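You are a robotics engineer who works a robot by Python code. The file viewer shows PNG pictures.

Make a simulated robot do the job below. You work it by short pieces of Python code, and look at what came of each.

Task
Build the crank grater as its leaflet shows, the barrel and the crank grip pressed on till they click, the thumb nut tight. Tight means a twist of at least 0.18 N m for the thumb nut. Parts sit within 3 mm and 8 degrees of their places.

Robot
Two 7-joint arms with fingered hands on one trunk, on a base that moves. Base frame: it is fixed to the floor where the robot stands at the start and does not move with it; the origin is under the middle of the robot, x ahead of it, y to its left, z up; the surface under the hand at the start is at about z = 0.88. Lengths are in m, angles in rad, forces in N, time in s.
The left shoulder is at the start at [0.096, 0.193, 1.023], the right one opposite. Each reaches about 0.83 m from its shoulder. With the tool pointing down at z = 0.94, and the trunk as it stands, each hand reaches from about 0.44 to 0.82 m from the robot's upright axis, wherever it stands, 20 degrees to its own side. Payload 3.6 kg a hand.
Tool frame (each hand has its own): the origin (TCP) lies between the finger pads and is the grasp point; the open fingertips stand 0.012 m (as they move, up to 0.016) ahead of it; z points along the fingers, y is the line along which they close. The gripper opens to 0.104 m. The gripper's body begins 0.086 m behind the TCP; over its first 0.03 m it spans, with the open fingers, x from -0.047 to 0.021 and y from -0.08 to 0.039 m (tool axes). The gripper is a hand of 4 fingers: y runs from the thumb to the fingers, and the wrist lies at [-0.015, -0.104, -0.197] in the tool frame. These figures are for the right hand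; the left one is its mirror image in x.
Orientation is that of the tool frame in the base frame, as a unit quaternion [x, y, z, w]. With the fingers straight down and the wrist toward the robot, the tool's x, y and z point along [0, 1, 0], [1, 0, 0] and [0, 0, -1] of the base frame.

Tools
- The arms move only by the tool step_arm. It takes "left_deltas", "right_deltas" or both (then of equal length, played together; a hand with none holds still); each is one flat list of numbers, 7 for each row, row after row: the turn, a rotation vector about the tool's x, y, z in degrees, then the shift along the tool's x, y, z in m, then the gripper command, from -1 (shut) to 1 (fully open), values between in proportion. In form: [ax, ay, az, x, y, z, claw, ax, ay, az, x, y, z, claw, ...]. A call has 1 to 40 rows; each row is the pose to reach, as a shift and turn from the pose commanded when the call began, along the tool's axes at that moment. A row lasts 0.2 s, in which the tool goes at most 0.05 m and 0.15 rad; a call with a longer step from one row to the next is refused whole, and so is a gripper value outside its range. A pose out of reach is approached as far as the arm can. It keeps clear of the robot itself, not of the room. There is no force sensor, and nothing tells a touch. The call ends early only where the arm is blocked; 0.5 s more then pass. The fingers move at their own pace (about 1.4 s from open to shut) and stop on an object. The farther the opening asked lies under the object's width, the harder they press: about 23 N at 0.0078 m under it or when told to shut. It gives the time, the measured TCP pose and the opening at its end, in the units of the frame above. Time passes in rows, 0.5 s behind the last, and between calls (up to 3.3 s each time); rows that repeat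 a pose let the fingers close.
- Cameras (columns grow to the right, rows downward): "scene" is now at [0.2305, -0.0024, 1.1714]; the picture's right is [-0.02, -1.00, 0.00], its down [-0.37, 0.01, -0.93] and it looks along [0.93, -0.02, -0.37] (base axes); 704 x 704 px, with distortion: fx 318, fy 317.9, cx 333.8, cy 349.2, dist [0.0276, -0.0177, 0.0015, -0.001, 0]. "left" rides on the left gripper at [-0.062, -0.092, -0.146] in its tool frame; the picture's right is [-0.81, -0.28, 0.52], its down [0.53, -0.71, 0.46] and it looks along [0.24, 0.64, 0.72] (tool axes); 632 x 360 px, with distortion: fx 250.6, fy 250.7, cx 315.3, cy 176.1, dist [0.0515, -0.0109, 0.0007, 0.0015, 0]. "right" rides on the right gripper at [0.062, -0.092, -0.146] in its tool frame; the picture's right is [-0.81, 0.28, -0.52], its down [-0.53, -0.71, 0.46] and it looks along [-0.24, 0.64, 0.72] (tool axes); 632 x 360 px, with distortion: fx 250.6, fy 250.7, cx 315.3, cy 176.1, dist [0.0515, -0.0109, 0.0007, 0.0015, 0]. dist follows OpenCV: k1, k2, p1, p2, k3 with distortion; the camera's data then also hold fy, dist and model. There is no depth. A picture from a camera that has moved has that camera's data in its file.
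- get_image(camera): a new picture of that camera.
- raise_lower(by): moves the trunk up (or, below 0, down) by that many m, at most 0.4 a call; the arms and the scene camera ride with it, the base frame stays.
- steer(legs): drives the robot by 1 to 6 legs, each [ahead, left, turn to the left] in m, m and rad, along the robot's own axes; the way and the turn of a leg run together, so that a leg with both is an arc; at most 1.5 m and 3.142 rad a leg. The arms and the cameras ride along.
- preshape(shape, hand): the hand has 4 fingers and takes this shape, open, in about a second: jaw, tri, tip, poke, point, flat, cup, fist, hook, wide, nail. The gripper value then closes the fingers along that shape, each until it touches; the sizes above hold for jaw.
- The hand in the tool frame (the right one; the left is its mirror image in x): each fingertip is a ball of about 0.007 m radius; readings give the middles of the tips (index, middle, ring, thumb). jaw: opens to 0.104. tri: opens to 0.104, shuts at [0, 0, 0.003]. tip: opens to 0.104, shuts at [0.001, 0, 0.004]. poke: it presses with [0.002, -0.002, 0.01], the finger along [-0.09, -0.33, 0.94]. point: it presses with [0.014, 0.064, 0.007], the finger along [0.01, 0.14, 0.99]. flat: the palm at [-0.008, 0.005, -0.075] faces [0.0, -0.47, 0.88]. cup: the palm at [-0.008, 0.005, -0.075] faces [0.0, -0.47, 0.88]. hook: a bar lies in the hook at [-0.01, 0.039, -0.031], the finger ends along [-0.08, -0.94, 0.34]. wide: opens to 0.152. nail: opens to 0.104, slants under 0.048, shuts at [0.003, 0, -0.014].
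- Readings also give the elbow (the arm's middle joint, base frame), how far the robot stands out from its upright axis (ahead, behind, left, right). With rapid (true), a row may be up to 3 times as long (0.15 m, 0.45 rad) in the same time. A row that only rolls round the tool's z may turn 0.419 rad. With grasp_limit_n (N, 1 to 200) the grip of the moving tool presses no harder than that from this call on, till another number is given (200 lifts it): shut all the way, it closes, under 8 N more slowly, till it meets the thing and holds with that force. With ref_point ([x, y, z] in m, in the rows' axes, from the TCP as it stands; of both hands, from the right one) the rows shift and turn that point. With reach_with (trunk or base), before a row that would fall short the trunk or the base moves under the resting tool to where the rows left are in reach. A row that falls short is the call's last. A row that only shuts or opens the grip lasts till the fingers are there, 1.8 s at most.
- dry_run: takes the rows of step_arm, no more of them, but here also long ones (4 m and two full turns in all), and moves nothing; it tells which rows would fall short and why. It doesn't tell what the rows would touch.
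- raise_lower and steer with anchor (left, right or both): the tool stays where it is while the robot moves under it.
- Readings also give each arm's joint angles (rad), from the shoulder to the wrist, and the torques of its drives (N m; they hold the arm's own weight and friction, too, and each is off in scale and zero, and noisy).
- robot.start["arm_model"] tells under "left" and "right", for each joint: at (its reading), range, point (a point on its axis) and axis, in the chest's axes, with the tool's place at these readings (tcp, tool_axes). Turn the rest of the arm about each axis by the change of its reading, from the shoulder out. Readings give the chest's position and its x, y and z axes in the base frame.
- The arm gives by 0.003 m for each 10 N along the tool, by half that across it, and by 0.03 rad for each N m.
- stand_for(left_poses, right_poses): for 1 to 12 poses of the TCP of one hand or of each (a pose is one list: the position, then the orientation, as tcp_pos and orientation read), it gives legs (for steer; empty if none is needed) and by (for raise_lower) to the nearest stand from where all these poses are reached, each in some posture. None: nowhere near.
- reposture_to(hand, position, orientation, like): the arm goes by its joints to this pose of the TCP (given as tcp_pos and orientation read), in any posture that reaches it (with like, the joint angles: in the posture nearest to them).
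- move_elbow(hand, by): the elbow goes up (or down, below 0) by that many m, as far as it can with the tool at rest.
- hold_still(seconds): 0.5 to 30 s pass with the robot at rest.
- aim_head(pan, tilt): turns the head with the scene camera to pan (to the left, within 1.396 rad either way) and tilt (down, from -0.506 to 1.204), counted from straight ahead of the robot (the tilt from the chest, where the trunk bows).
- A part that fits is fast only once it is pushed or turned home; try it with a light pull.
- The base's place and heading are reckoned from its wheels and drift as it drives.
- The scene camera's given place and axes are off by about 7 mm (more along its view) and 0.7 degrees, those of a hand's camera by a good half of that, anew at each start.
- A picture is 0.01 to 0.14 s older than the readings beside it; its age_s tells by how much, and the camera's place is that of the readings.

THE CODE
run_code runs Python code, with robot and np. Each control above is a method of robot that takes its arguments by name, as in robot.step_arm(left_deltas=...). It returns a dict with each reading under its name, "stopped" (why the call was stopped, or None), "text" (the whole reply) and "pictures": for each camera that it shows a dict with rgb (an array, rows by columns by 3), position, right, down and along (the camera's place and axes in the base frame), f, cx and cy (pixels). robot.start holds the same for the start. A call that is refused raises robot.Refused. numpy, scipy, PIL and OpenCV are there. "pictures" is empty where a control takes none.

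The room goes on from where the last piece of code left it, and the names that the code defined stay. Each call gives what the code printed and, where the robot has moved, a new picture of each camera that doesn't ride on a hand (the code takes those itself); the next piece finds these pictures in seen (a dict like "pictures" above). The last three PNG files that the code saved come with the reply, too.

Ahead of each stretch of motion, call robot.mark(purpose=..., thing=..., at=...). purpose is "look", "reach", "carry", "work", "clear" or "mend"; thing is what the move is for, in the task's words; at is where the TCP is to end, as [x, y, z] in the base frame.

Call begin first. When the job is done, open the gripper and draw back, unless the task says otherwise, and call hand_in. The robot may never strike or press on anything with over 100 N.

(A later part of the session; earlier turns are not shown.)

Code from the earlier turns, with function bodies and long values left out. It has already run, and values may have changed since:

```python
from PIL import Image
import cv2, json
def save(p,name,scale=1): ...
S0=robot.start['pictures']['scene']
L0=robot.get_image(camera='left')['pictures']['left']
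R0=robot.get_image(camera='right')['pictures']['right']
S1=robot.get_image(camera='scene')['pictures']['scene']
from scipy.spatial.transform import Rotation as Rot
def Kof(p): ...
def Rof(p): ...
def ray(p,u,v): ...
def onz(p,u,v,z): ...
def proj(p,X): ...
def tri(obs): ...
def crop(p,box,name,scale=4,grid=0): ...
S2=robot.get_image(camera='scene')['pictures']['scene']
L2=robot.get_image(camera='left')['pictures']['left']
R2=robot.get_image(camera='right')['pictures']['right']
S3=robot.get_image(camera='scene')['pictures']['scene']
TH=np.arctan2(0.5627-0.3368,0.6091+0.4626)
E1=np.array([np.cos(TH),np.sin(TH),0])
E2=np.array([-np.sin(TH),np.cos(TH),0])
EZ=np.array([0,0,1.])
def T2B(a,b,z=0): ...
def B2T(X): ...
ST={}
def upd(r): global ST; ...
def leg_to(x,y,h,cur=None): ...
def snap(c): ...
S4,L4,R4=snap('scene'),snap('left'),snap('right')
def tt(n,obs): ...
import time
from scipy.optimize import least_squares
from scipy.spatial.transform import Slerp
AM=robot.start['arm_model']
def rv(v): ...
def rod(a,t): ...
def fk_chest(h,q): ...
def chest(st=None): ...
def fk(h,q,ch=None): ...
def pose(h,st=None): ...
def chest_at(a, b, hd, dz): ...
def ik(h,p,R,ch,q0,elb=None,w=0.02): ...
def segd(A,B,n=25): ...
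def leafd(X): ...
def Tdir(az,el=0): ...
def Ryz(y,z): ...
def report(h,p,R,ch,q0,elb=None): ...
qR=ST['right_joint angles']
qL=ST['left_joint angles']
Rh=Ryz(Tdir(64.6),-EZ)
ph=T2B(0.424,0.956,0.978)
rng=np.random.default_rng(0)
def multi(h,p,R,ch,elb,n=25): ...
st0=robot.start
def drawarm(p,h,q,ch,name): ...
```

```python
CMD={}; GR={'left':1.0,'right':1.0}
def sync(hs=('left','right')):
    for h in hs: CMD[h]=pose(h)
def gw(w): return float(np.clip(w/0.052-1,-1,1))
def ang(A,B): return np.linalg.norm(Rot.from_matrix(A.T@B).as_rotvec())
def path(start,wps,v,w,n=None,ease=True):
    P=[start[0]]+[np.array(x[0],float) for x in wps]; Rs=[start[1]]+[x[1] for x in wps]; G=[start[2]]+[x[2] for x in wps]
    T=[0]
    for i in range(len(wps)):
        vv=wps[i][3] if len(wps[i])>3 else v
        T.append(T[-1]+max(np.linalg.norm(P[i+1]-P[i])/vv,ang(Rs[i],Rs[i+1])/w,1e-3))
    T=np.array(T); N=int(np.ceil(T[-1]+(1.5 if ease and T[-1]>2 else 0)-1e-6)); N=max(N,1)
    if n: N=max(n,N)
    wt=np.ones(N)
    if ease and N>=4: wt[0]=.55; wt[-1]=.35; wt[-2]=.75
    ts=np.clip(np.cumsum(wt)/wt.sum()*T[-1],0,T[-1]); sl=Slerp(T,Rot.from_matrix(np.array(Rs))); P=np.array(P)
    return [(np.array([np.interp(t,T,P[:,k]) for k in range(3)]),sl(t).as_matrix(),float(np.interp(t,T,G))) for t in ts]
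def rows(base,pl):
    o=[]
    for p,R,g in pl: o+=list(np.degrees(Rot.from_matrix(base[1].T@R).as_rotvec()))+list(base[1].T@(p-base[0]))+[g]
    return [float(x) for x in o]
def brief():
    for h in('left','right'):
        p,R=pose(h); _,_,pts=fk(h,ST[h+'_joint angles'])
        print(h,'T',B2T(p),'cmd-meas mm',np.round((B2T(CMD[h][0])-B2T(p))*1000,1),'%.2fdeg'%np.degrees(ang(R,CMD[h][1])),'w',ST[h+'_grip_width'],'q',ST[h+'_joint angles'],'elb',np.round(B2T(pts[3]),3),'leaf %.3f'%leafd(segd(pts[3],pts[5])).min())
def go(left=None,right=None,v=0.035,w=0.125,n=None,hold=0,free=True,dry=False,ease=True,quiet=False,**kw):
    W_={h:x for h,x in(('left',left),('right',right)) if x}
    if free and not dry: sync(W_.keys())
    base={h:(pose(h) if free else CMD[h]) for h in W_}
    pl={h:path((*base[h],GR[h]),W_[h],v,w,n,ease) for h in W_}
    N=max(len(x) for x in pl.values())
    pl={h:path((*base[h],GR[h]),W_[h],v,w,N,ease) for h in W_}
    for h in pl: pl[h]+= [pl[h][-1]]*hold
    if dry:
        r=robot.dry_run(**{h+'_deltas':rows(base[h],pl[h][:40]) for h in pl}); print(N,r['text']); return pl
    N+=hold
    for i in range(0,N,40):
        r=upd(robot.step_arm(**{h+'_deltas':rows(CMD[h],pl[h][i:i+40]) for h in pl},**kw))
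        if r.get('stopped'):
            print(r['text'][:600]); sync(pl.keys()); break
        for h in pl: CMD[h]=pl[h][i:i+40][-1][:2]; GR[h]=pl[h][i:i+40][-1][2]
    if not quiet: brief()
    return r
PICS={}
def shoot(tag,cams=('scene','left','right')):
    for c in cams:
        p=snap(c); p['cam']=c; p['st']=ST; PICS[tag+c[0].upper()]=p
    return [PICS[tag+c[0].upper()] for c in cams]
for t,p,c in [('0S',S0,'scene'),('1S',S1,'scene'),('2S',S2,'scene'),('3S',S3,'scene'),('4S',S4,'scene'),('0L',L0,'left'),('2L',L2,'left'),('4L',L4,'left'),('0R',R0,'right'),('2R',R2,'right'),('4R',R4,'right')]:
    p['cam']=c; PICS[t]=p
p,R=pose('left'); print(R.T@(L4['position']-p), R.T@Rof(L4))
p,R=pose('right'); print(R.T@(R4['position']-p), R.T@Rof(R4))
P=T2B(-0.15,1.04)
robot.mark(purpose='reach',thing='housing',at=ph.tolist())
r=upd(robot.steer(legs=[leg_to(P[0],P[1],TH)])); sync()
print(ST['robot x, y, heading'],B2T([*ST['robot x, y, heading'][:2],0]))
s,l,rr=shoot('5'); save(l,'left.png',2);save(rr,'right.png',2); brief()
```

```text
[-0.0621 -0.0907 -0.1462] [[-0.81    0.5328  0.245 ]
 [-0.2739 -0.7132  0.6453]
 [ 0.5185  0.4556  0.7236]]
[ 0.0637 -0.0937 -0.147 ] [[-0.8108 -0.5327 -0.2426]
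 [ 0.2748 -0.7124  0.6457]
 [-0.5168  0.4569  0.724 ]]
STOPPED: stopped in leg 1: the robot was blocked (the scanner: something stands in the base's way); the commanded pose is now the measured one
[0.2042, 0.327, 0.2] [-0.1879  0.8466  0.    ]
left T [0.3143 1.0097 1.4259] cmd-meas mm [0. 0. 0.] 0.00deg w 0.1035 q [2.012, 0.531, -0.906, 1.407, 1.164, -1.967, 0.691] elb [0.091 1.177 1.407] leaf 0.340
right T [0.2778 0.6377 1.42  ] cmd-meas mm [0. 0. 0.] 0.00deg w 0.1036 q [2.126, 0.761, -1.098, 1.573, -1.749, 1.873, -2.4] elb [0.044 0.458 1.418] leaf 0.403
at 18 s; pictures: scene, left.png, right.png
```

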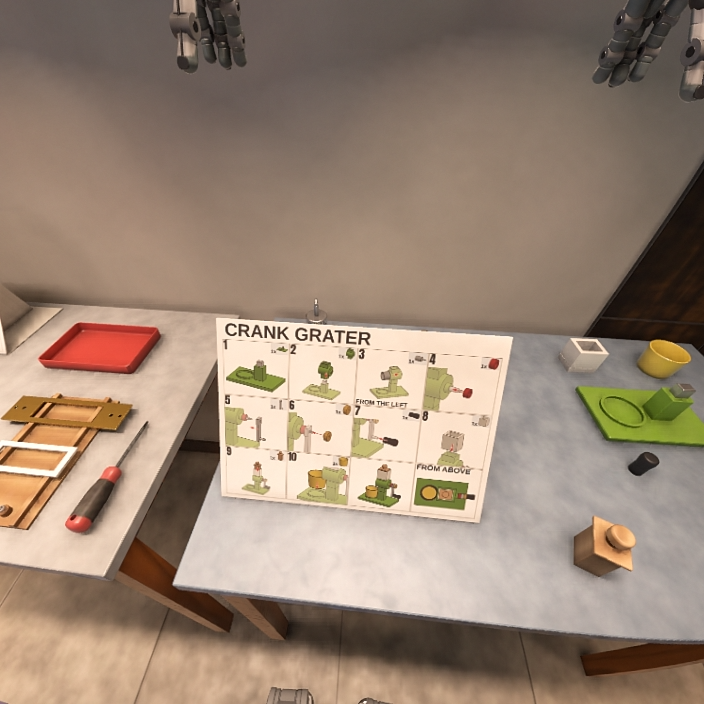

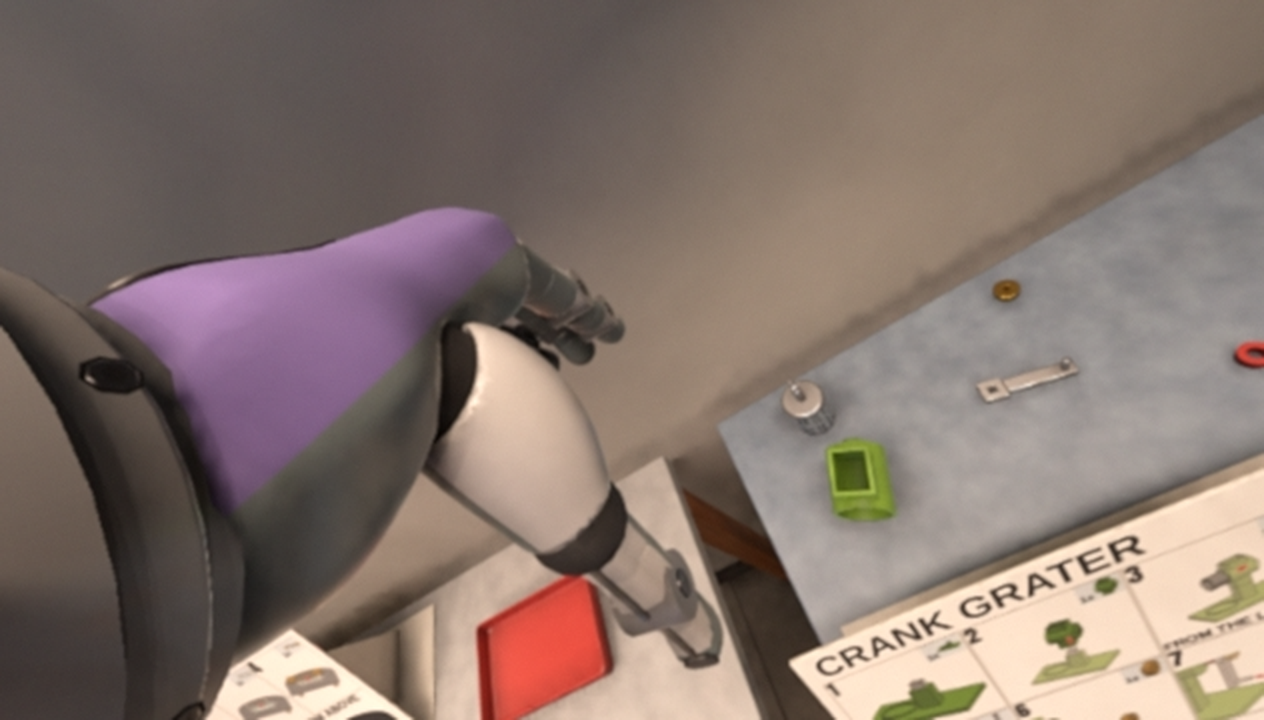

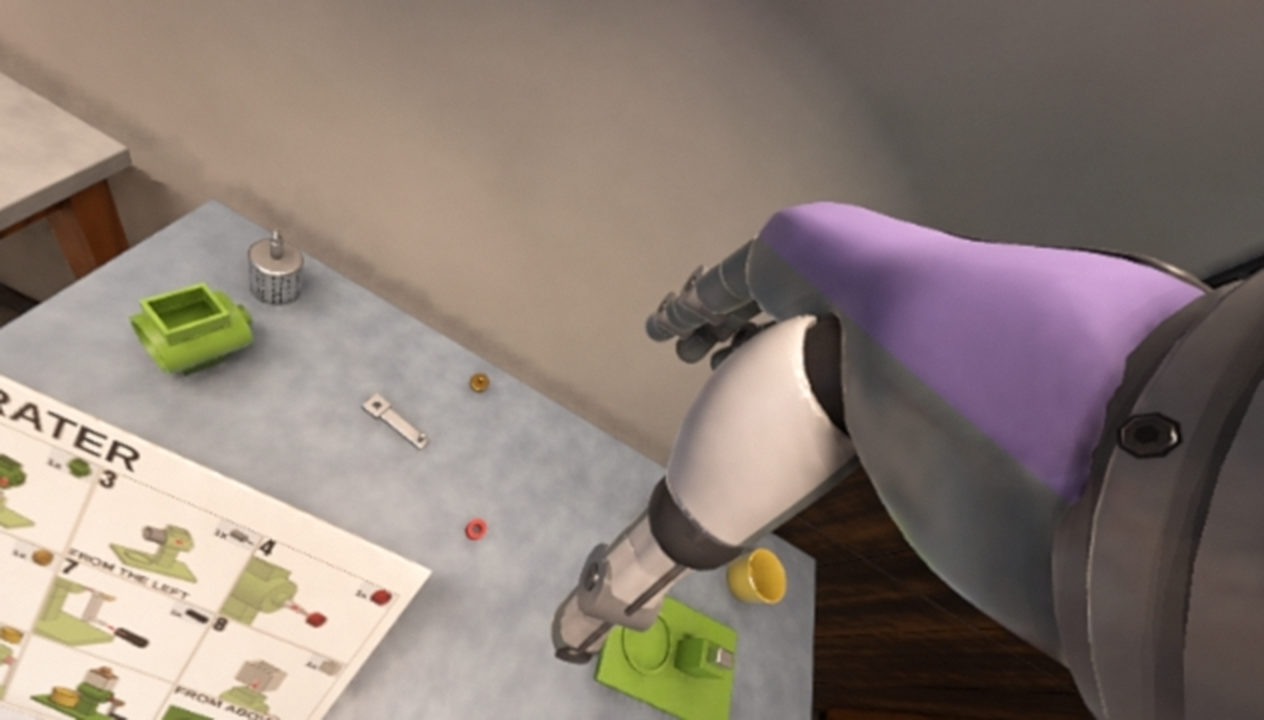

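```python
for st in [(-0.188,0.847,0),(-0.188,0.847,15),(-0.188,0.847,30),(-0.15,0.79,20),(-0.15,0.79,35)]:
    print(st)
    multi('right',ph,Rh,chest_at(st[0],st[1],np.radians(st[2]),0),T2B(0.1,0.55,1.5),5)
Rb=Ryz(Tdir(-65+90),Tdir(-65,-30)); pb=T2B(0.545,0.957,0.915)
for st in [(-0.26,1.08,-20,-0.2),(-0.26,1.08,-35,-0.2),(-0.26,1.08,-35,-0.1),(-0.26,1.14,-35,-0.15)]:
    print(st)
    report('left',pb,Rb,chest_at(st[0],st[1],np.radians(st[2]),st[3]),qL,T2B(0.1,1.5,1.1))
```

```text
(-0.188, 0.847, 0)
(-0.188, 0.847, 15)
right q [ 1.8   0.17 -2.48  0.84 -0.24  0.49  2.25] elb [0.18  0.712 1.31 ] wr [0.393 0.855 1.175] sw 0.572 leaf fore 0.091 hand 0.122 cam 0.058
right q [ 1.73  0.23 -2.24  0.84  2.52 -0.53 -0.71] elb [0.182 0.696 1.294] wr [0.393 0.855 1.175] sw 0.572 leaf fore 0.086 hand 0.122 cam 0.058
(-0.188, 0.847, 30)
right q [ 1.91  0.59 -2.46  1.24 -0.66  0.31  2.58] elb [0.228 0.681 1.338] wr [0.393 0.855 1.175] sw 0.523 leaf fore 0.107 hand 0.122 cam 0.058
right q [ 1.32 -0.4   1.33  1.23 -0.56 -1.43 -1.46] elb [0.109 0.907 1.199] wr [0.393 0.855 1.175] sw 0.523 leaf fore 0.042 hand 0.123 cam 0.058
right q [ 1.89  0.61 -2.41  1.24  2.38 -0.33 -0.5 ] elb [0.229 0.676 1.333] wr [0.393 0.855 1.175] sw 0.523 leaf fore 0.106 hand 0.122 cam 0.058
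(-0.15, 0.79, 20)
right q [ 1.9   0.17 -2.54  1.09  2.79 -0.3  -0.64] elb [0.228 0.682 1.339] wr [0.393 0.855 1.175] sw 0.544 leaf fore 0.107 hand 0.122 cam 0.058
right q [ 1.34  0.38 -1.32  1.08 -1.84  0.86  3.  ] elb [0.22  0.625 1.205] wr [0.393 0.855 1.175] sw 0.544 leaf fore 0.052 hand 0.123 cam 0.058
(-0.15, 0.79, 35)
right q [ 2.    0.56 -2.57  1.41  2.04 -0.18  0.03] elb [0.276 0.666 1.36 ] wr [0.393 0.855 1.175] sw 0.495 leaf fore 0.118 hand 0.122 cam 0.058
right q [ 1.96  0.61 -2.47  1.41 -1.28  0.24 -3.  ] elb [0.278 0.654 1.349] wr [0.393 0.855 1.175] sw 0.495 leaf fore 0.117 hand 0.122 cam 0.058
right q [ 0.88  0.56 -0.57  1.41 -2.26  1.18  3.  ] elb [0.221 0.629 1.123] wr [0.393 0.855 1.175] sw 0.495 leaf fore 0.000 hand 0.122 cam 0.058
(-0.26, 1.08, -20, -0.2)
left q [ 1.6   0.52 -0.97  1.17  0.4  -0.67  1.95] err 0.000 0.000 elb [0.165 1.272 0.981] wr [0.375 1.074 1.001] sw 0.532 leaf fore 0.125 up 0.206 hand 0.159 cam 0.178
(-0.26, 1.08, -35, -0.2)
left q [ 1.38  0.93 -0.79  1.45  0.38 -0.73  2.09] err 0.000 0.000 elb [0.186 1.292 0.982] wr [0.375 1.074 1.001] sw 0.488 leaf fore 0.134 up 0.214 hand 0.159 cam 0.178
(-0.26, 1.08, -35, -0.1)
left q [ 1.07  0.64 -0.55  1.09  0.23 -0.49  1.88] err 0.000 0.000 elb [0.143 1.246 1.022] wr [0.375 1.074 1.001] sw 0.543 leaf fore 0.106 up 0.187 hand 0.159 cam 0.178
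(-0.26, 1.14, -35, -0.15)
left q [ 1.31  0.65 -0.75  1.18  0.2  -0.66  2.06] err 0.000 0.000 elb [0.174 1.283 0.999] wr [0.375 1.074 1.001] sw 0.531 leaf fore 0.128 up 0.217 hand 0.159 cam 0.178
at 18 s; pictures: none, as the robot has not moved
```

```python
def tiltR(R,ax,deg): return R@rv(np.radians(deg)*np.eye(3)['xyz'.index(ax)])
for hd in (25,35):
  for tl in (-15,0,15,25):
    for ez in (1.25,1.45):
        print(hd,tl,ez,end=' ')
        q,e,er,pts=ik('right',ph,tiltR(Rh,'y',tl),chest_at(-0.188,0.847,np.radians(hd),0),np.array([1.8,.5,-2,1.2,-1.6,.6,-2.7]),T2B(0.2,0.6,ez),w=0.15)
        print(np.round(q,2),'%.3f %.3f'%(e,er),np.round(B2T(pts[3]),3),'leaf %.3f'%leafd(segd(pts[3],pts[5])).min())
```

```text
25 -15 1.25 [ 1.5   0.65 -1.66  1.34 -2.05  0.69 -3.  ] 0.000 0.000 [0.207 0.635 1.249] leaf 0.061
25 -15 1.45 [ 1.94  0.44 -2.48  1.34 -1.81  0.25 -2.65] 0.000 0.000 [0.212 0.692 1.35 ] leaf 0.075
25 0 1.25 [ 1.75  0.61 -2.1   1.3  -1.57  0.42 -3.  ] 0.009 0.108 [0.214 0.648 1.302] leaf 0.080
25 0 1.45 [ 1.75  0.61 -2.1   1.3  -1.57  0.42 -3.  ] 0.009 0.108 [0.214 0.648 1.303] leaf 0.080
25 15 1.25 [ 1.56  0.69 -1.77  1.29 -1.57  0.57 -3.  ] 0.022 0.245 [0.208 0.625 1.263] leaf 0.072
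25 15 1.45 [ 1.57  0.69 -1.77  1.29 -1.57  0.57 -3.  ] 0.022 0.245 [0.208 0.626 1.263] leaf 0.072
25 25 1.25 [ 1.41  0.7  -1.5   1.25 -1.57  0.71 -3.  ] 0.030 0.324 [0.2   0.618 1.233] leaf 0.061
25 25 1.45 [ 1.41  0.7  -1.51  1.25 -1.57  0.7  -3.  ] 0.030 0.324 [0.2   0.618 1.233] leaf 0.061
35 -15 1.25 [ 1.4   0.92 -1.54  1.53 -2.17  0.75 -2.9 ] 0.000 0.000 [0.228 0.623 1.243] leaf 0.062
35 -15 1.45 [ 2.02  0.68 -2.56  1.53 -2.17  0.3  -2.31] 0.000 0.000 [0.239 0.685 1.36 ] leaf 0.077
35 0 1.25 [ 1.79  0.86 -2.15  1.42 -1.57  0.41 -3.  ] 0.005 0.062 [0.239 0.642 1.31 ] leaf 0.093
35 0 1.45 [ 1.8   0.85 -2.16  1.42 -1.57  0.41 -3.  ] 0.005 0.062 [0.239 0.643 1.311] leaf 0.094
35 15 1.25 [ 1.53  0.94 -1.73  1.4  -1.57  0.58 -3.  ] 0.018 0.202 [0.231 0.619 1.266] leaf 0.082
35 15 1.45 [ 1.54  0.94 -1.74  1.4  -1.57  0.58 -3.  ] 0.018 0.202 [0.231 0.619 1.266] leaf 0.082
35 25 1.25 [ 1.31  0.94 -1.38  1.37 -1.57  0.72 -3.  ] 0.025 0.283 [0.222 0.612 1.231] leaf 0.066
35 25 1.45 [ 1.31  0.94 -1.39  1.37 -1.57  0.72 -3.  ] 0.025 0.283 [0.223 0.612 1.232] leaf 0.066
at 18 s; pictures: none, as the robot has not moved
```

```python
def swivel_solutions(h,p,R,ch,n=72):
    # closed-form-ish: scan elbow swivel, solve by IK from the previous solution
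    out=[]; c,C=ch; S=C@np.array(AM[h]['point'][1])+c
    Wp=p+R@np.array([-0.015 if h=='right' else 0.015,-0.1045,-0.1972])
    d=np.linalg.norm(Wp-S)
    if d>0.598: return out
    l1,l2=0.3135,0.2900; x=(l1*l1-l2*l2+d*d)/(2*d); rr=np.sqrt(max(l1*l1-x*x,0)); u=(Wp-S)/d
    dn=-EZ+u*u[2]; dn/=np.linalg.norm(dn); sd=np.cross(dn,u) if h=='right' else np.cross(u,dn)
    return S,Wp,lambda s:S+u*x+rr*(np.cos(np.radians(s))*dn+np.sin(np.radians(s))*sd)
res=[]
for st in [(-0.188,0.847,35),(-0.188,0.847,50),(-0.188,0.847,65),(-0.23,0.92,50),(-0.15,0.79,50)]:
  for tl in (-6,0,15):
    ch=chest_at(st[0],st[1],np.radians(st[2]),0); R=tiltR(Rh,'y',tl)
    o=swivel_solutions('right',ph,R,ch)
    if not o: continue
    for sw in (110,130,150):
        for q0 in ([1.8,.5,-2,1.2,-1.6,.6,-2.7],[1.8,.5,-2,1.2,-2.7,-.5,-1.5]):
            q,e,er,pts=ik('right',ph,R,ch,np.array(q0),o[2](sw),w=1.0)
            if e<0.002 and er<0.02: print(st,tl,sw,np.round(q,2),np.round(B2T(pts[3]),3),'leaf %.3f'%leafd(segd(pts[3],pts[5])).min())
```

```text
(-0.188, 0.847, 35) -6 110 [ 1.74  0.87 -2.05  1.43 -1.7   0.48 -3.  ] [0.239 0.64  1.3  ] leaf 0.091
(-0.188, 0.847, 35) -6 110 [ 1.74  0.87 -2.05  1.43 -1.7   0.48 -3.  ] [0.239 0.64  1.3  ] leaf 0.091
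(-0.188, 0.847, 35) -6 130 [ 1.95  0.75 -2.44  1.42 -1.47  0.27 -3.  ] [0.24  0.669 1.343] leaf 0.098
(-0.188, 0.847, 35) -6 130 [ 1.95  0.75 -2.44  1.42 -1.47  0.27 -3.  ] [0.24  0.669 1.343] leaf 0.098
(-0.188, 0.847, 35) -6 150 [ 2.01  0.69 -2.57  1.43 -1.39  0.2  -3.  ] [0.239 0.683 1.357] leaf 0.098
(-0.188, 0.847, 35) -6 150 [ 2.01  0.69 -2.57  1.43 -1.39  0.2  -3.  ] [0.239 0.683 1.357] leaf 0.098
(-0.188, 0.847, 50) -6 110 [ 1.8   1.28 -2.11  1.65 -1.9   0.5  -2.83] [0.262 0.629 1.303] leaf 0.097
(-0.188, 0.847, 50) -6 110 [ 1.8   1.28 -2.11  1.65 -1.9   0.5  -2.83] [0.262 0.629 1.303] leaf 0.097
(-0.188, 0.847, 50) -6 130 [ 2.13  1.18 -2.57  1.65 -1.87  0.35 -2.71] [0.267 0.651 1.339] leaf 0.102
(-0.188, 0.847, 50) -6 130 [ 2.13  1.18 -2.57  1.65 -1.87  0.35 -2.71] [0.267 0.651 1.339] leaf 0.102
(-0.188, 0.847, 50) -6 150 [ 2.13  1.17 -2.57  1.65 -1.87  0.35 -2.72] [0.267 0.653 1.34 ] leaf 0.102
(-0.188, 0.847, 50) -6 150 [ 2.13  1.17 -2.57  1.65 -1.87  0.35 -2.72] [0.267 0.653 1.34 ] leaf 0.102
(-0.188, 0.847, 50) 0 110 [ 1.88  1.27 -2.21  1.6  -1.64  0.44 -3.  ] [0.263 0.633 1.309] leaf 0.105
(-0.188, 0.847, 50) 0 110 [ 1.88  1.27 -2.21  1.6  -1.64  0.44 -3.  ] [0.263 0.633 1.309] leaf 0.105
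(-0.188, 0.847, 50) 0 130 [ 2.12  1.18 -2.57  1.6  -1.52  0.31 -3.  ] [0.267 0.65  1.338] leaf 0.111
(-0.188, 0.847, 50) 0 130 [ 2.12  1.18 -2.57  1.6  -1.52  0.31 -3.  ] [0.267 0.65  1.338] leaf 0.111
(-0.188, 0.847, 50) 0 150 [ 2.12  1.17 -2.57  1.59 -1.52  0.31 -3.  ] [0.267 0.652 1.338] leaf 0.111
(-0.188, 0.847, 50) 0 150 [ 2.12  1.17 -2.57  1.59 -1.52  0.31 -3.  ] [0.267 0.652 1.338] leaf 0.111
(-0.188, 0.847, 65) -6 110 [ 1.43  1.71 -1.75  1.82 -2.    0.5  -2.79] [0.268 0.629 1.307] leaf 0.098
(-0.188, 0.847, 65) -6 110 [ 1.42  1.7  -1.75  1.82 -2.    0.5  -2.79] [0.268 0.629 1.307] leaf 0.098
(-0.188, 0.847, 65) -6 130 [ 0.07  1.83 -0.64  1.82 -2.16  0.24 -2.41] [0.28  0.67  1.369] leaf 0.104
(-0.188, 0.847, 65) -6 130 [ 0.07  1.83 -0.64  1.82 -2.16  0.24 -2.4 ] [0.28  0.67  1.369] leaf 0.104
(-0.188, 0.847, 65) -6 150 [-0.23  1.98 -0.51  1.81 -2.86  0.12 -1.55] [0.282 0.71  1.403] leaf 0.106
(-0.188, 0.847, 65) -6 150 [-0.23  1.98 -0.51  1.81 -2.86  0.12 -1.55] [0.282 0.71  1.403] leaf 0.106
(-0.188, 0.847, 65) 0 110 [ 1.3   1.7  -1.64  1.75 -1.7   0.44 -3.  ] [0.269 0.631 1.311] leaf 0.109
(-0.188, 0.847, 65) 0 110 [ 1.3   1.7  -1.64  1.75 -1.7   0.44 -3.  ] [0.269 0.631 1.311] leaf 0.109
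(-0.188, 0.847, 65) 0 130 [ 0.1   1.81 -0.67  1.74 -1.51  0.19 -3.  ] [0.28  0.667 1.365] leaf 0.118
(-0.188, 0.847, 65) 0 130 [ 0.1   1.81 -0.67  1.74 -1.51  0.19 -3.  ] [0.28  0.667 1.365] leaf 0.118
(-0.188, 0.847, 65) 0 150 [-0.22  1.96 -0.53  1.76 -1.37  0.   -3.  ] [0.283 0.705 1.398] leaf 0.118
(-0.188, 0.847, 65) 0 150 [-0.22  1.96 -0.53  1.76 -1.37  0.   -3.  ] [0.283 0.705 1.398] leaf 0.118
(-0.15, 0.79, 50) -6 110 [ 1.79  1.15 -2.1   1.71 -2.12  0.57 -2.51] [0.311 0.613 1.304] leaf 0.104
(-0.15, 0.79, 50) -6 110 [ 1.79  1.15 -2.1   1.71 -2.12  0.57 -2.51] [0.311 0.613 1.305] leaf 0.104
(-0.15, 0.79, 50) -6 130 [ 2.1   1.01 -2.57  1.71 -2.18  0.38 -2.25] [0.312 0.644 1.353] leaf 0.105
(-0.15, 0.79, 50) -6 130 [ 2.1   1.01 -2.57  1.71 -2.18  0.38 -2.25] [0.312 0.644 1.353] leaf 0.105
(-0.15, 0.79, 50) -6 150 [ 2.1   1.   -2.57  1.71 -2.17  0.39 -2.25] [0.312 0.645 1.353] leaf 0.106
(-0.15, 0.79, 50) -6 150 [ 2.1   1.   -2.57  1.71 -2.17  0.39 -2.25] [0.312 0.645 1.353] leaf 0.106
(-0.15, 0.79, 50) 0 110 [ 1.77  1.16 -2.08  1.65 -1.88  0.5  -2.7 ] [0.31  0.609 1.302] leaf 0.117
(-0.15, 0.79, 50) 0 110 [ 1.78  1.16 -2.08  1.65 -1.88  0.5  -2.7 ] [0.31  0.609 1.302] leaf 0.117
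(-0.15, 0.79, 50) 0 130 [ 2.09  1.02 -2.57  1.65 -1.84  0.29 -2.54] [0.312 0.639 1.35 ] leaf 0.121
(-0.15, 0.79, 50) 0 130 [ 2.09  1.02 -2.57  1.65 -1.84  0.29 -2.54] [0.312 0.639 1.35 ] leaf 0.121
(-0.15, 0.79, 50) 0 150 [ 2.09  1.02 -2.57  1.65 -1.83  0.3  -2.54] [0.312 0.641 1.351] leaf 0.122
(-0.15, 0.79, 50) 0 150 [ 2.09  1.02 -2.57  1.65 -1.83  0.3  -2.54] [0.312 0.641 1.351] leaf 0.122
at 18 s; pictures: none, as the robot has not moved
```

```python
ch=chest_at(-0.185,0.76,np.radians(50),0)
o=swivel_solutions('right',ph,Rh,ch)
for sw in(90,110,130):
    q,e,er,pts=ik('right',ph,Rh,ch,np.array([1.8,.5,-2,1.2,-1.6,.6,-2.7]),o[2](sw),w=1.0); print(np.round(q,2),e,er,B2T(pts[3]),leafd(segd(pts[3],pts[5])).min())
P=T2B(-0.185,0.76)
robot.mark(purpose='reach',thing='housing',at=ph.tolist())
r=upd(robot.steer(legs=[leg_to(P[0],P[1],TH+np.radians(50))])); sync()
print(ST['robot x, y, heading'],B2T([*ST['robot x, y, heading'][:2],0]))
shoot('6')
brief()
pl=go(right=[(T2B(0.424,0.956,1.30),Rh,0.6),(T2B(0.424,0.956,0.978),Rh,0.6)],dry=True)
save(PICS['6R'],'right.png',2)
```

```text
[ 1.27  1.07 -1.35  1.42 -1.85  0.73 -3.  ] 6.062451873603581e-06 2.7425639568551076e-05 [0.2708 0.6002 1.2378] 0.08291244944891893
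[ 1.71  1.04 -2.01  1.42 -1.65  0.5  -2.92] 6.048841293867233e-06 2.0812453704998904e-05 [0.2805 0.6167 1.2949] 0.10872039165067363
[ 2.01  0.9  -2.53  1.42 -1.35  0.26 -2.97] 5.812770727827412e-06 1.7453694711354372e-05 [0.2796 0.6499 1.3452] 0.11678780804018968
[0.234, 0.2463, 1.077] [-0.1754  0.7615  0.    ]
left T [0.0186 1.2448 1.4284] cmd-meas mm [0. 0. 0.] 0.00deg w 0.1035 q [2.011, 0.531, -0.906, 1.407, 1.164, -1.967, 0.691] elb [-0.254  1.182  1.407] leaf 0.581
right T [0.2799 0.977  1.4191] cmd-meas mm [0. 0. 0.] 0.00deg w 0.1036 q [2.126, 0.761, -1.098, 1.573, -1.749, 1.873, -2.4] elb [0.265 0.681 1.418] leaf 0.275
17 every row is in reach
right fingertips at the last pose, as now bent (base frame): [[0.787, 0.619, 0.975], [0.804, 0.616, 0.974], [0.82, 0.612, 0.978], [0.766, 0.504, 0.976]]
at 20 s; pictures: scene, right.png
```

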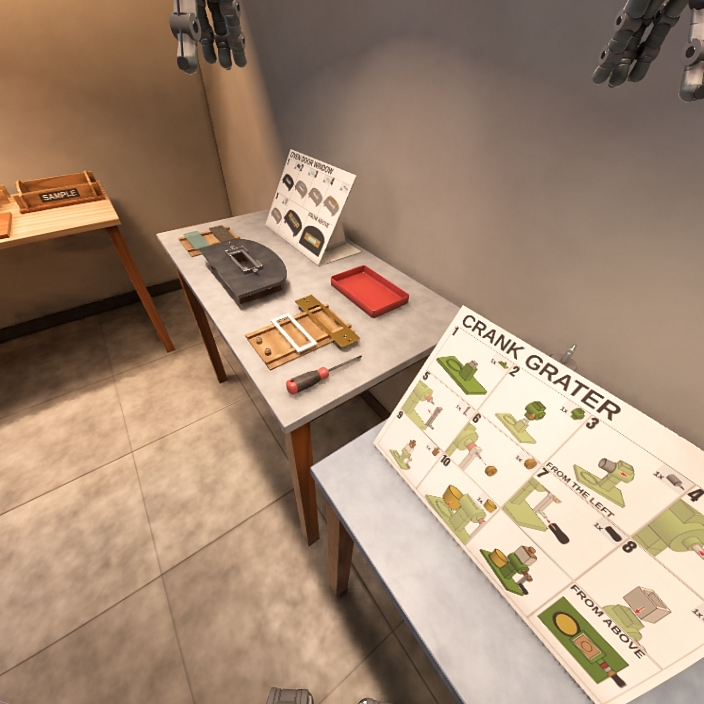

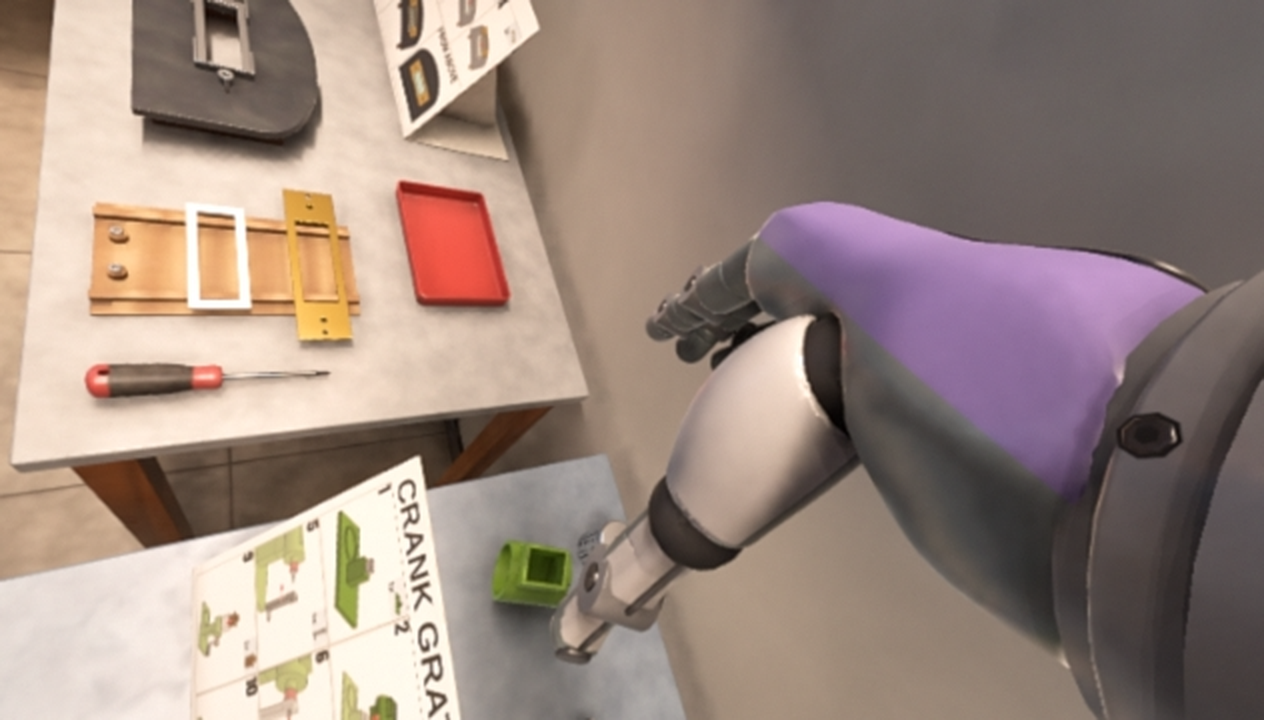

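```python
go(right=[(T2B(0.41,0.958,1.30),Rh,1.0),(T2B(0.424,0.956,1.13),Rh,1.0)])
shoot('7')
save(PICS['7R'],'right.png',2)
s=PICS['6S']
src=np.float32([[463,305],[704,443],[598,704],[374,443]])
# rectify by the leaflet plane
def leafimg(s,W=1500):
    o=T2B(0.274,1.066,1.143); ux=-E2*0.423; uy=T2B(0.122,1.066,0.88)-o; H=int(W*0.304/0.423)
    xs,ys=np.meshgrid(np.linspace(-.03,1.03,W),np.linspace(-.03,1.03,H)); X=o+xs[...,None]*ux+ys[...,None]*uy
    uv=proj(s,X.reshape(-1,3)).reshape(H,W,2).astype(np.float32)
    return cv2.remap(s['rgb'],uv[...,0],uv[...,1],cv2.INTER_CUBIC)
Image.fromarray(leafimg(s)).save('leaf.png')
```

```text
left T [0.0188 1.2442 1.4264] cmd-meas mm [-0.3  0.7  2. ] 0.00deg w 0.1035 q [2.012, 0.531, -0.906, 1.407, 1.164, -1.969, 0.691] elb [-0.254  1.18   1.406] leaf 0.580
right T [0.4244 0.9552 1.1307] cmd-meas mm [-0.4  0.8 -0.7] 0.13deg w 0.1036 q [1.515, 1.117, -1.229, 1.557, -1.77, 1.089, -2.969] elb [0.282 0.589 1.284] leaf 0.149
at 23 s; pictures: scene, right.png, leaf.png
```

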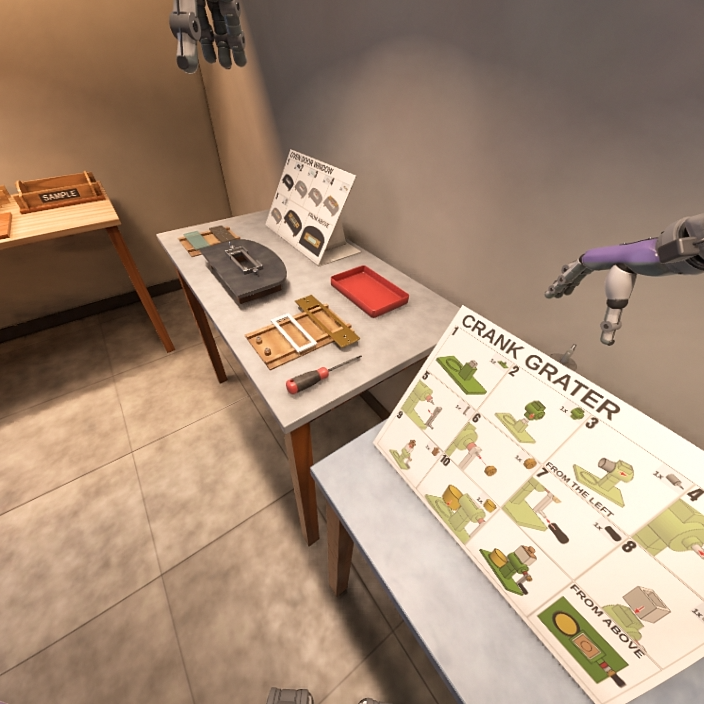

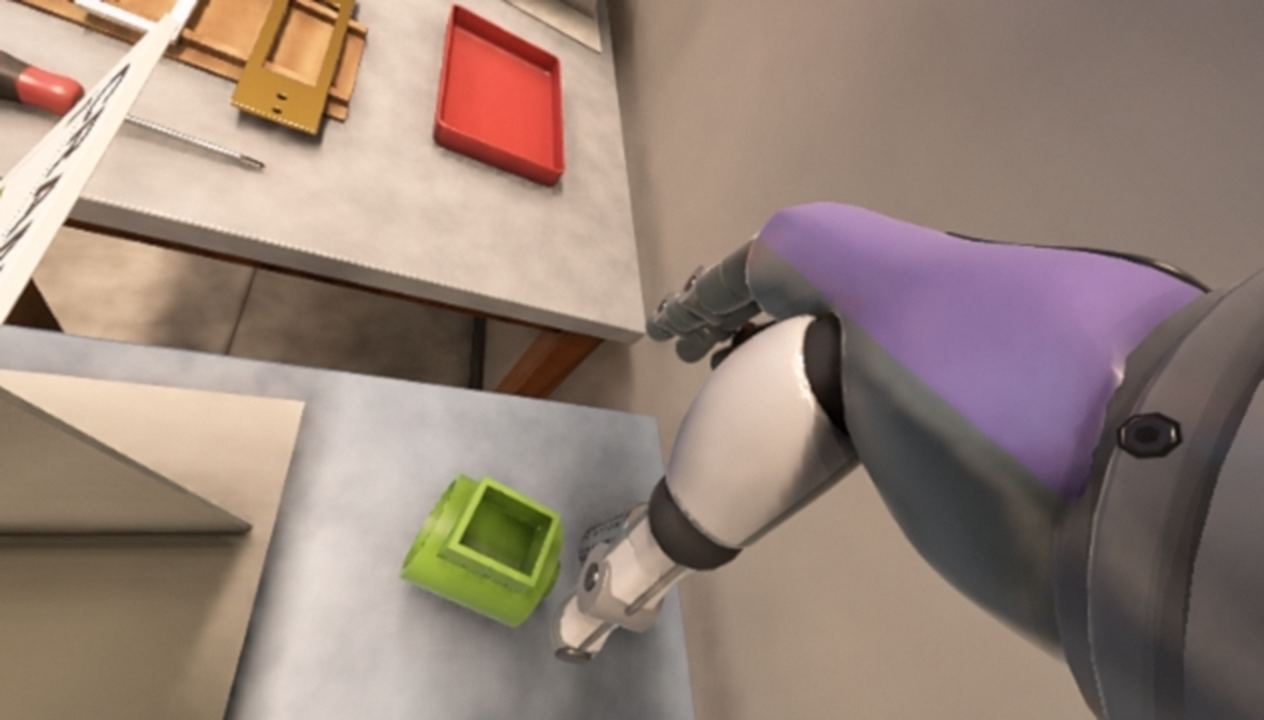

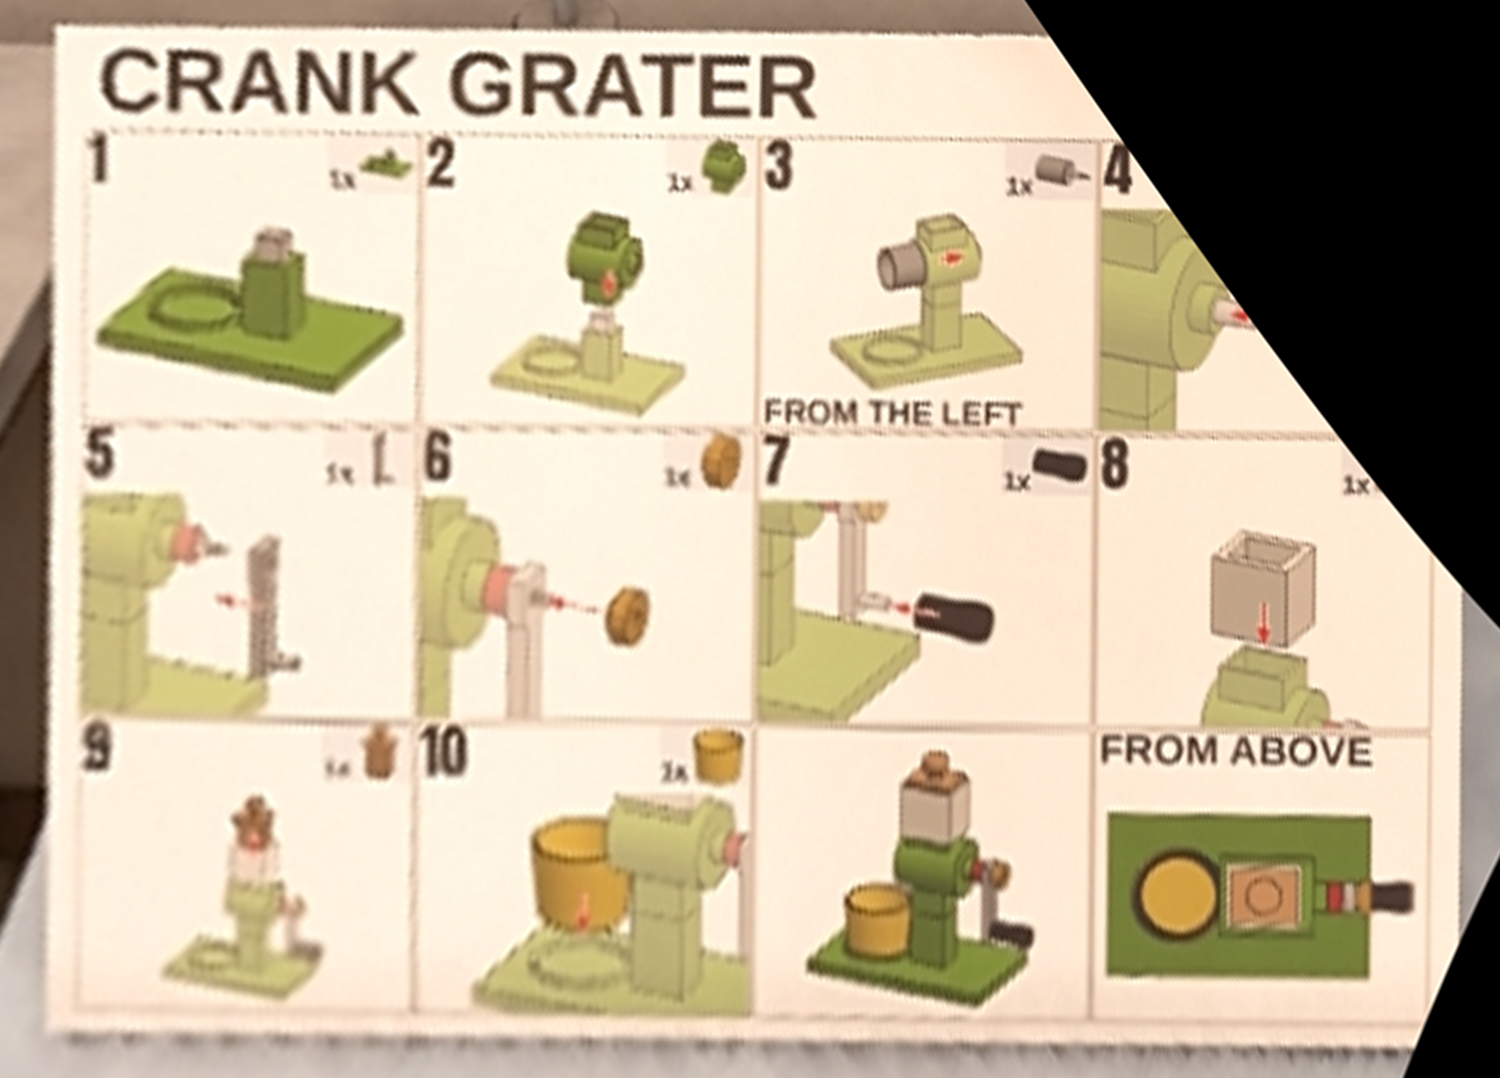

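```python
crop(PICS['7R'],(190,225,300,325),'a.png',10,grid=10)
crop(PICS['6R'],(235,260,305,315),'b.png',14,grid=10)
```

```text
at 23 s; pictures: a.png, b.png
```

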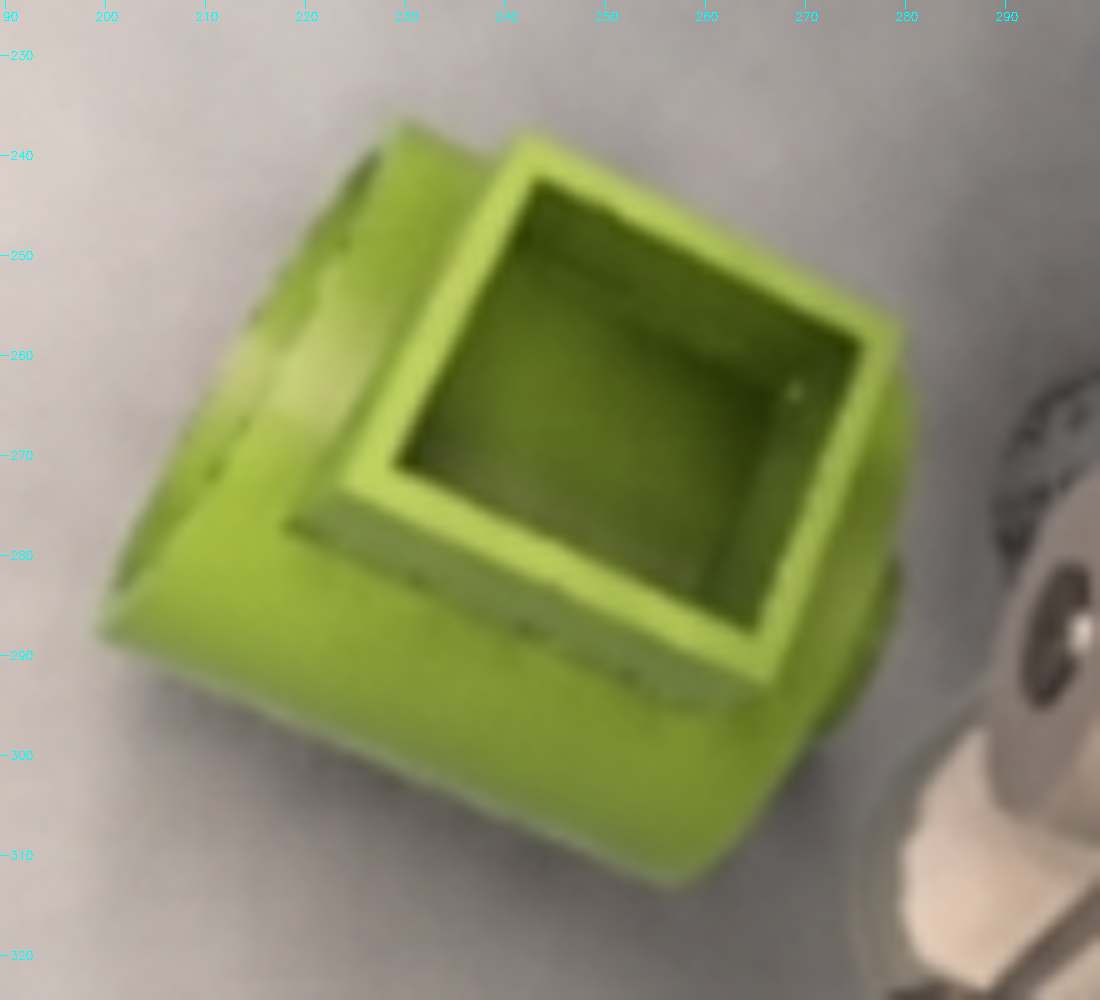

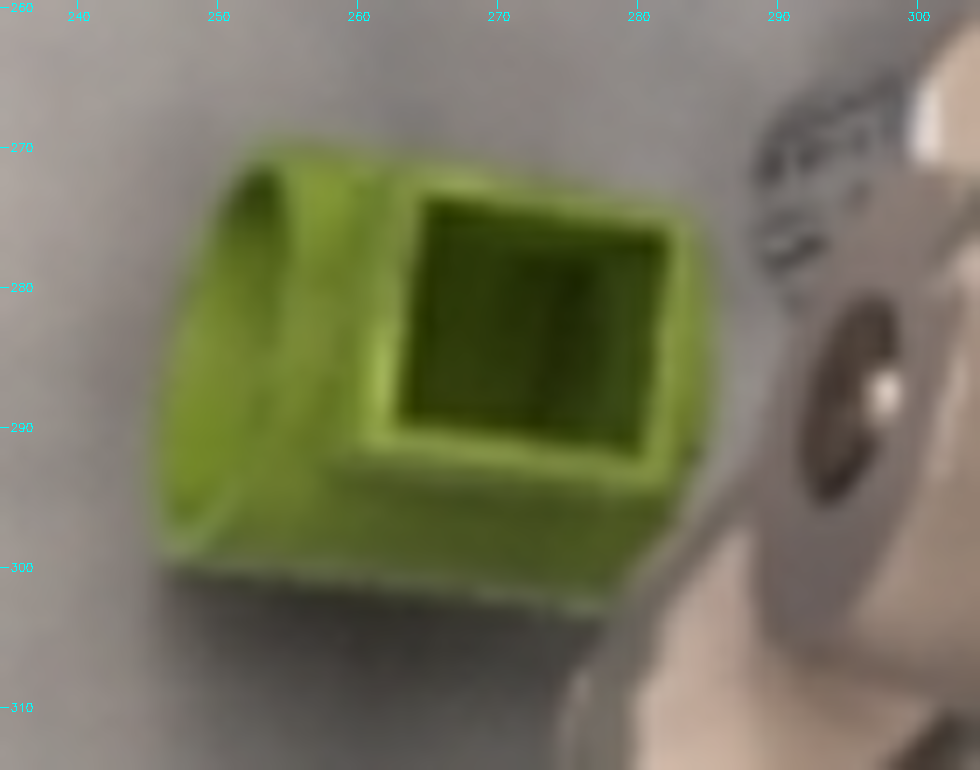

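```python
for k in sorted(PICS):
    p=PICS[k]
    if 'st' in p and p['cam']!='scene':
        h=p['cam']; st=p['st']; tp,R=pose(h,st); fp,fR,_=fk(h,st[h+'_joint angles'],chest(st))
        print(k,p['position'],p['along'],'in tool',R.T@(p['position']-tp),'in fk',fR.T@(p['position']-fp),st['chest position'])
    else: print(k,p['position'],p['along'])
r=robot.get_image(camera='right'); print(r.keys()); print(r['text'])
```

```text
0L [0.4033 0.1017 1.2926] [ 0.6455  0.243  -0.7241]
0R [ 0.3681 -0.145   1.2876] [ 0.6448 -0.244  -0.7243]
0S [ 0.2305 -0.0024  1.1714] [ 0.9273 -0.0217 -0.3736]
1S [0.1992 0.0713 1.1649] [ 0.6271  0.6469 -0.4339]
2L [0.4031 0.1023 1.5733] [ 0.6451  0.2418 -0.7248]
2R [ 0.3679 -0.1458  1.5665] [ 0.6459 -0.2405 -0.7246]
2S [0.1011 0.0286 1.4493] [ 0.8151  0.252  -0.5217]
3S [0.0677 0.0001 1.3969] [ 0.3649  0.0005 -0.9311]
4L [0.5893 0.4089 1.5729] [ 0.5839  0.3689 -0.7232]
4R [0.6033 0.1597 1.5659] [ 0.6816 -0.1059 -0.724 ]
4S [0.3073 0.2554 1.4305] [ 0.6979  0.2172 -0.6825]
5L [0.5845 0.5107 1.5741] [ 0.5851  0.3675 -0.723 ] in tool [-0.0625 -0.0917 -0.1482] in fk [-0.0627 -0.0915 -0.1476] [0.199, 0.327, 1.3112]
5R [0.6011 0.2603 1.5662] [ 0.6808 -0.107  -0.7247] in tool [ 0.0615 -0.0913 -0.1462] in fk [ 0.0611 -0.0912 -0.147 ] [0.199, 0.327, 1.3112]
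5S [0.3038 0.3574 1.4305] [ 0.6978  0.2179 -0.6823]
6L [0.3347 0.649  1.5734] [ 0.0963  0.6824 -0.7246] in tool [-0.0621 -0.0915 -0.1451] in fk [-0.0624 -0.091  -0.1469] [0.226, 0.235, 1.3117]
6R [0.5364 0.5009 1.566 ] [ 0.5222  0.4514 -0.7236] in tool [ 0.0627 -0.0913 -0.1469] in fk [ 0.0621 -0.0898 -0.1464] [0.226, 0.235, 1.3117]
6S [0.2708 0.3351 1.4304] [ 0.284   0.6733 -0.6826]
7L [0.3345 0.6475 1.5731] [ 0.0951  0.6839 -0.7233] in tool [-0.062  -0.0926 -0.1468] in fk [-0.0617 -0.0911 -0.1481] [0.2267, 0.2334, 1.3101]
7R [0.6965 0.4851 1.2776] [ 0.3892  0.5704 -0.7233] in tool [ 0.0649 -0.0918 -0.1471] in fk [ 0.0634 -0.0905 -0.1482] [0.2267, 0.2334, 1.3101]
7S [0.2711 0.3345 1.4303] [ 0.2838  0.6737 -0.6823]
dict_keys(['stopped', 'text', 'taken', 'pictures'])
taken
at 23 s; pictures: none, as the robot has not moved
```

```python
from scipy.sparse import lil_matrix
STAND={'0':0,'1':0,'2':0,'3':0,'4':1,'5':2,'6':3,'7':3}
import re
def tagof(k): return k[:-1]
MOUNT={c:np.zeros(6) for c in('scene','left','right')}
SCOR={0:np.zeros(3)}
def fastproj(pos,R,p,X):
    Xc=(X-pos)@R; x=Xc[:,0]/Xc[:,2]; y=Xc[:,1]/Xc[:,2]; k1,k2,p1,p2,_=p['dist']; r2=x*x+y*y; f=1+k1*r2+k2*r2*r2
    return np.stack([p['f']*(x*f+2*p1*x*y+p2*(r2+2*x*x))+p['cx'],p['fy']*(y*f+p1*(r2+2*y*y)+2*p2*x*y)+p['cy']],1),Xc[:,2],r2
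def cpose(p,m=None,sc=None,nz=None):
    m=MOUNT[p['cam']] if m is None else m
    if 'R0' not in p: p['R0']=Rof(p)
    R=p['R0']; pos=np.array(p['position'])+R@m[:3]; R=R@rv(m[3:])
    if nz is not None: pos=pos+nz[:3]; R=rv(nz[3:])@R
    if sc is not None:
        Z=rod(EZ,sc[2]); c=np.array([0.6,0.2,0]); pos=Z@(pos-c)+c+[sc[0],sc[1],0]; R=Z@R
    return pos,R
def cal(p,sc=None,nz=None):
    if isinstance(p,str): p=PICS[p]
    pos,R=cpose(p,None,sc,nz); q=dict(p); q.update(position=pos,right=R[:,0],down=R[:,1],along=R[:,2],R0=R); return q
def gray(p):
    if 'g' not in p: p['g']=np.log(cv2.cvtColor(p['rgb'],cv2.COLOR_RGB2GRAY).astype(np.float32)+20)
    return p['g']
def patch(k,c,ux,uy,half,res):
    p=PICS[k]; pos,R=cpose(p,None,SCOR.get(STAND[tagof(k)]))
    n=int(half/res); xs,ys=np.meshgrid(np.arange(-n,n+1)*res,np.arange(-n,n+1)*res)
    X=c+xs.reshape(-1,1)*ux+ys.reshape(-1,1)*uy
    cs=X[[0,2*n,-1,-2*n-1]]; uv,z,r2=fastproj(pos,R,p,cs); Hh,Ww=p['rgb'].shape[:2]
    if z.min()<0.05 or r2.max()>2.4 or uv.min()<1 or uv[:,0].max()>Ww-2 or uv[:,1].max()>Hh-2: return None
    J=np.array([uv[1]-uv[0],uv[3]-uv[0]])/(2*half); sv=np.linalg.svd(J)[1]
    uv=fastproj(pos,R,p,X)[0].reshape(2*n+1,2*n+1,2).astype(np.float32)
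    return cv2.remap(gray(p),uv[...,0],uv[...,1],cv2.INTER_CUBIC),sv[-1]
def bp(im,s1,s2): return cv2.GaussianBlur(im,(0,0),s1)-cv2.GaussianBlur(im,(0,0),s2)
def tracks(keys,centres,ux,uy,half,srch,res,thr,pid,minres,s1=1.5,s2=8):
    out=[]
    for c in centres:
        ps={}
        for k in keys:
            if (PICS[k]['position']-c)@np.cross(ux,uy)<0.02: continue
            r_=patch(k,c,ux,uy,half+srch,res)
            if r_ is not None and r_[1]>minres: ps[k]=(bp(r_[0],s1,s2),r_[1])
        if len(ps)<2: continue
        m=int(srch/res); best=[]
        for ref in sorted(ps,key=lambda k:-ps[k][1])[:4]:
            t=ps[ref][0][m:-m,m:-m]; gy,gx=np.gradient(t); ev=np.linalg.eigvalsh(np.array([[np.sum(gx*gx),np.sum(gx*gy)],[np.sum(gx*gy),np.sum(gy*gy)]]))
            if ev[0]<0.25*ev[1]: continue
            obs=[]
            for k in ps:
                if k==ref: d=np.zeros(2)
                else:
                    cc=cv2.matchTemplate(ps[k][0],t,cv2.TM_CCOEFF_NORMED); iy,ix=np.unravel_index(cc.argmax(),cc.shape)
                    if cc[iy,ix]<thr or min(ix,iy)==0 or max(ix,iy)==cc.shape[0]-1: continue
                    sx=.5*(cc[iy,ix-1]-cc[iy,ix+1])/(cc[iy,ix-1]-2*cc[iy,ix]+cc[iy,ix+1]); sy=.5*(cc[iy-1,ix]-cc[iy+1,ix])/(cc[iy-1,ix]-2*cc[iy,ix]+cc[iy+1,ix])
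                    d=np.array([ix+sx-m,iy+sy-m])*res
                pos,R=cpose(PICS[k],None,SCOR.get(STAND[tagof(k)]))
                obs.append((k,fastproj(pos,R,PICS[k],(c+d[0]*ux+d[1]*uy)[None])[0][0]))
            if len(obs)>len(best): best=obs
        if len(best)>=2 and len({(k[-1],tagof(k)) for k,_ in best})>=2: out.append((c.copy(),best,pid))
    return out
def alltracks(keys):
    tr=[]
    tr+=tracks(keys,[T2B(a,b,0.88) for a in np.arange(0.045,0.59,0.045) for b in np.arange(0.045,1.06,0.05)],E1,E2,0.028,0.014,0.001,0.8,0,200)
    o=T2B(0.122,1.066,0.88); up=T2B(0.274,1.066,1.143)-o; up/=np.linalg.norm(up)
    tr+=tracks(keys,[o-E2*x+up*y for x in np.arange(0.035,0.40,0.04) for y in np.arange(0.035,0.28,0.04)],-E2,up,0.022,0.014,0.001,0.75,1,200)
    tr+=tracks(keys,[T2B(a,b,0) for a in np.arange(-0.6,0.55,0.13) for b in np.arange(-0.7,2.0,0.13)],E1,E2,0.09,0.036,0.003,0.8,2,90)
    return tr
t0=time.time(); TR=alltracks(list(PICS)); print(time.time()-t0,len(TR))
from collections import Counter
for pid in range(3): print(pid,sum(t[2]==pid for t in TR),sorted(Counter(k for t in TR if t[2]==pid for k,_ in t[1]).items()))
```

```text
24.31872797012329 338
0 222 [('0L', 66), ('0R', 57), ('0S', 65), ('1S', 32), ('2L', 92), ('2R', 102), ('2S', 86), ('3S', 107), ('4L', 59), ('4R', 67), ('4S', 93), ('5L', 47), ('5R', 56), ('5S', 82), ('6L', 1), ('6R', 6), ('6S', 45), ('7L', 1), ('7R', 9), ('7S', 45)]
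1 69 [('0L', 14), ('0S', 17), ('1S', 68), ('2L', 34), ('2R', 1), ('2S', 69), ('3S', 50), ('4L', 18), ('4R', 17), ('4S', 69), ('5L', 11), ('5R', 22), ('5S', 69), ('6R', 17), ('6S', 55), ('7S', 55)]
2 47 [('0R', 4), ('0S', 7), ('1S', 7), ('2S', 10), ('3S', 26), ('4S', 1), ('6S', 26), ('7S', 26)]
at 23 s; pictures: none, as the robot has not moved
```

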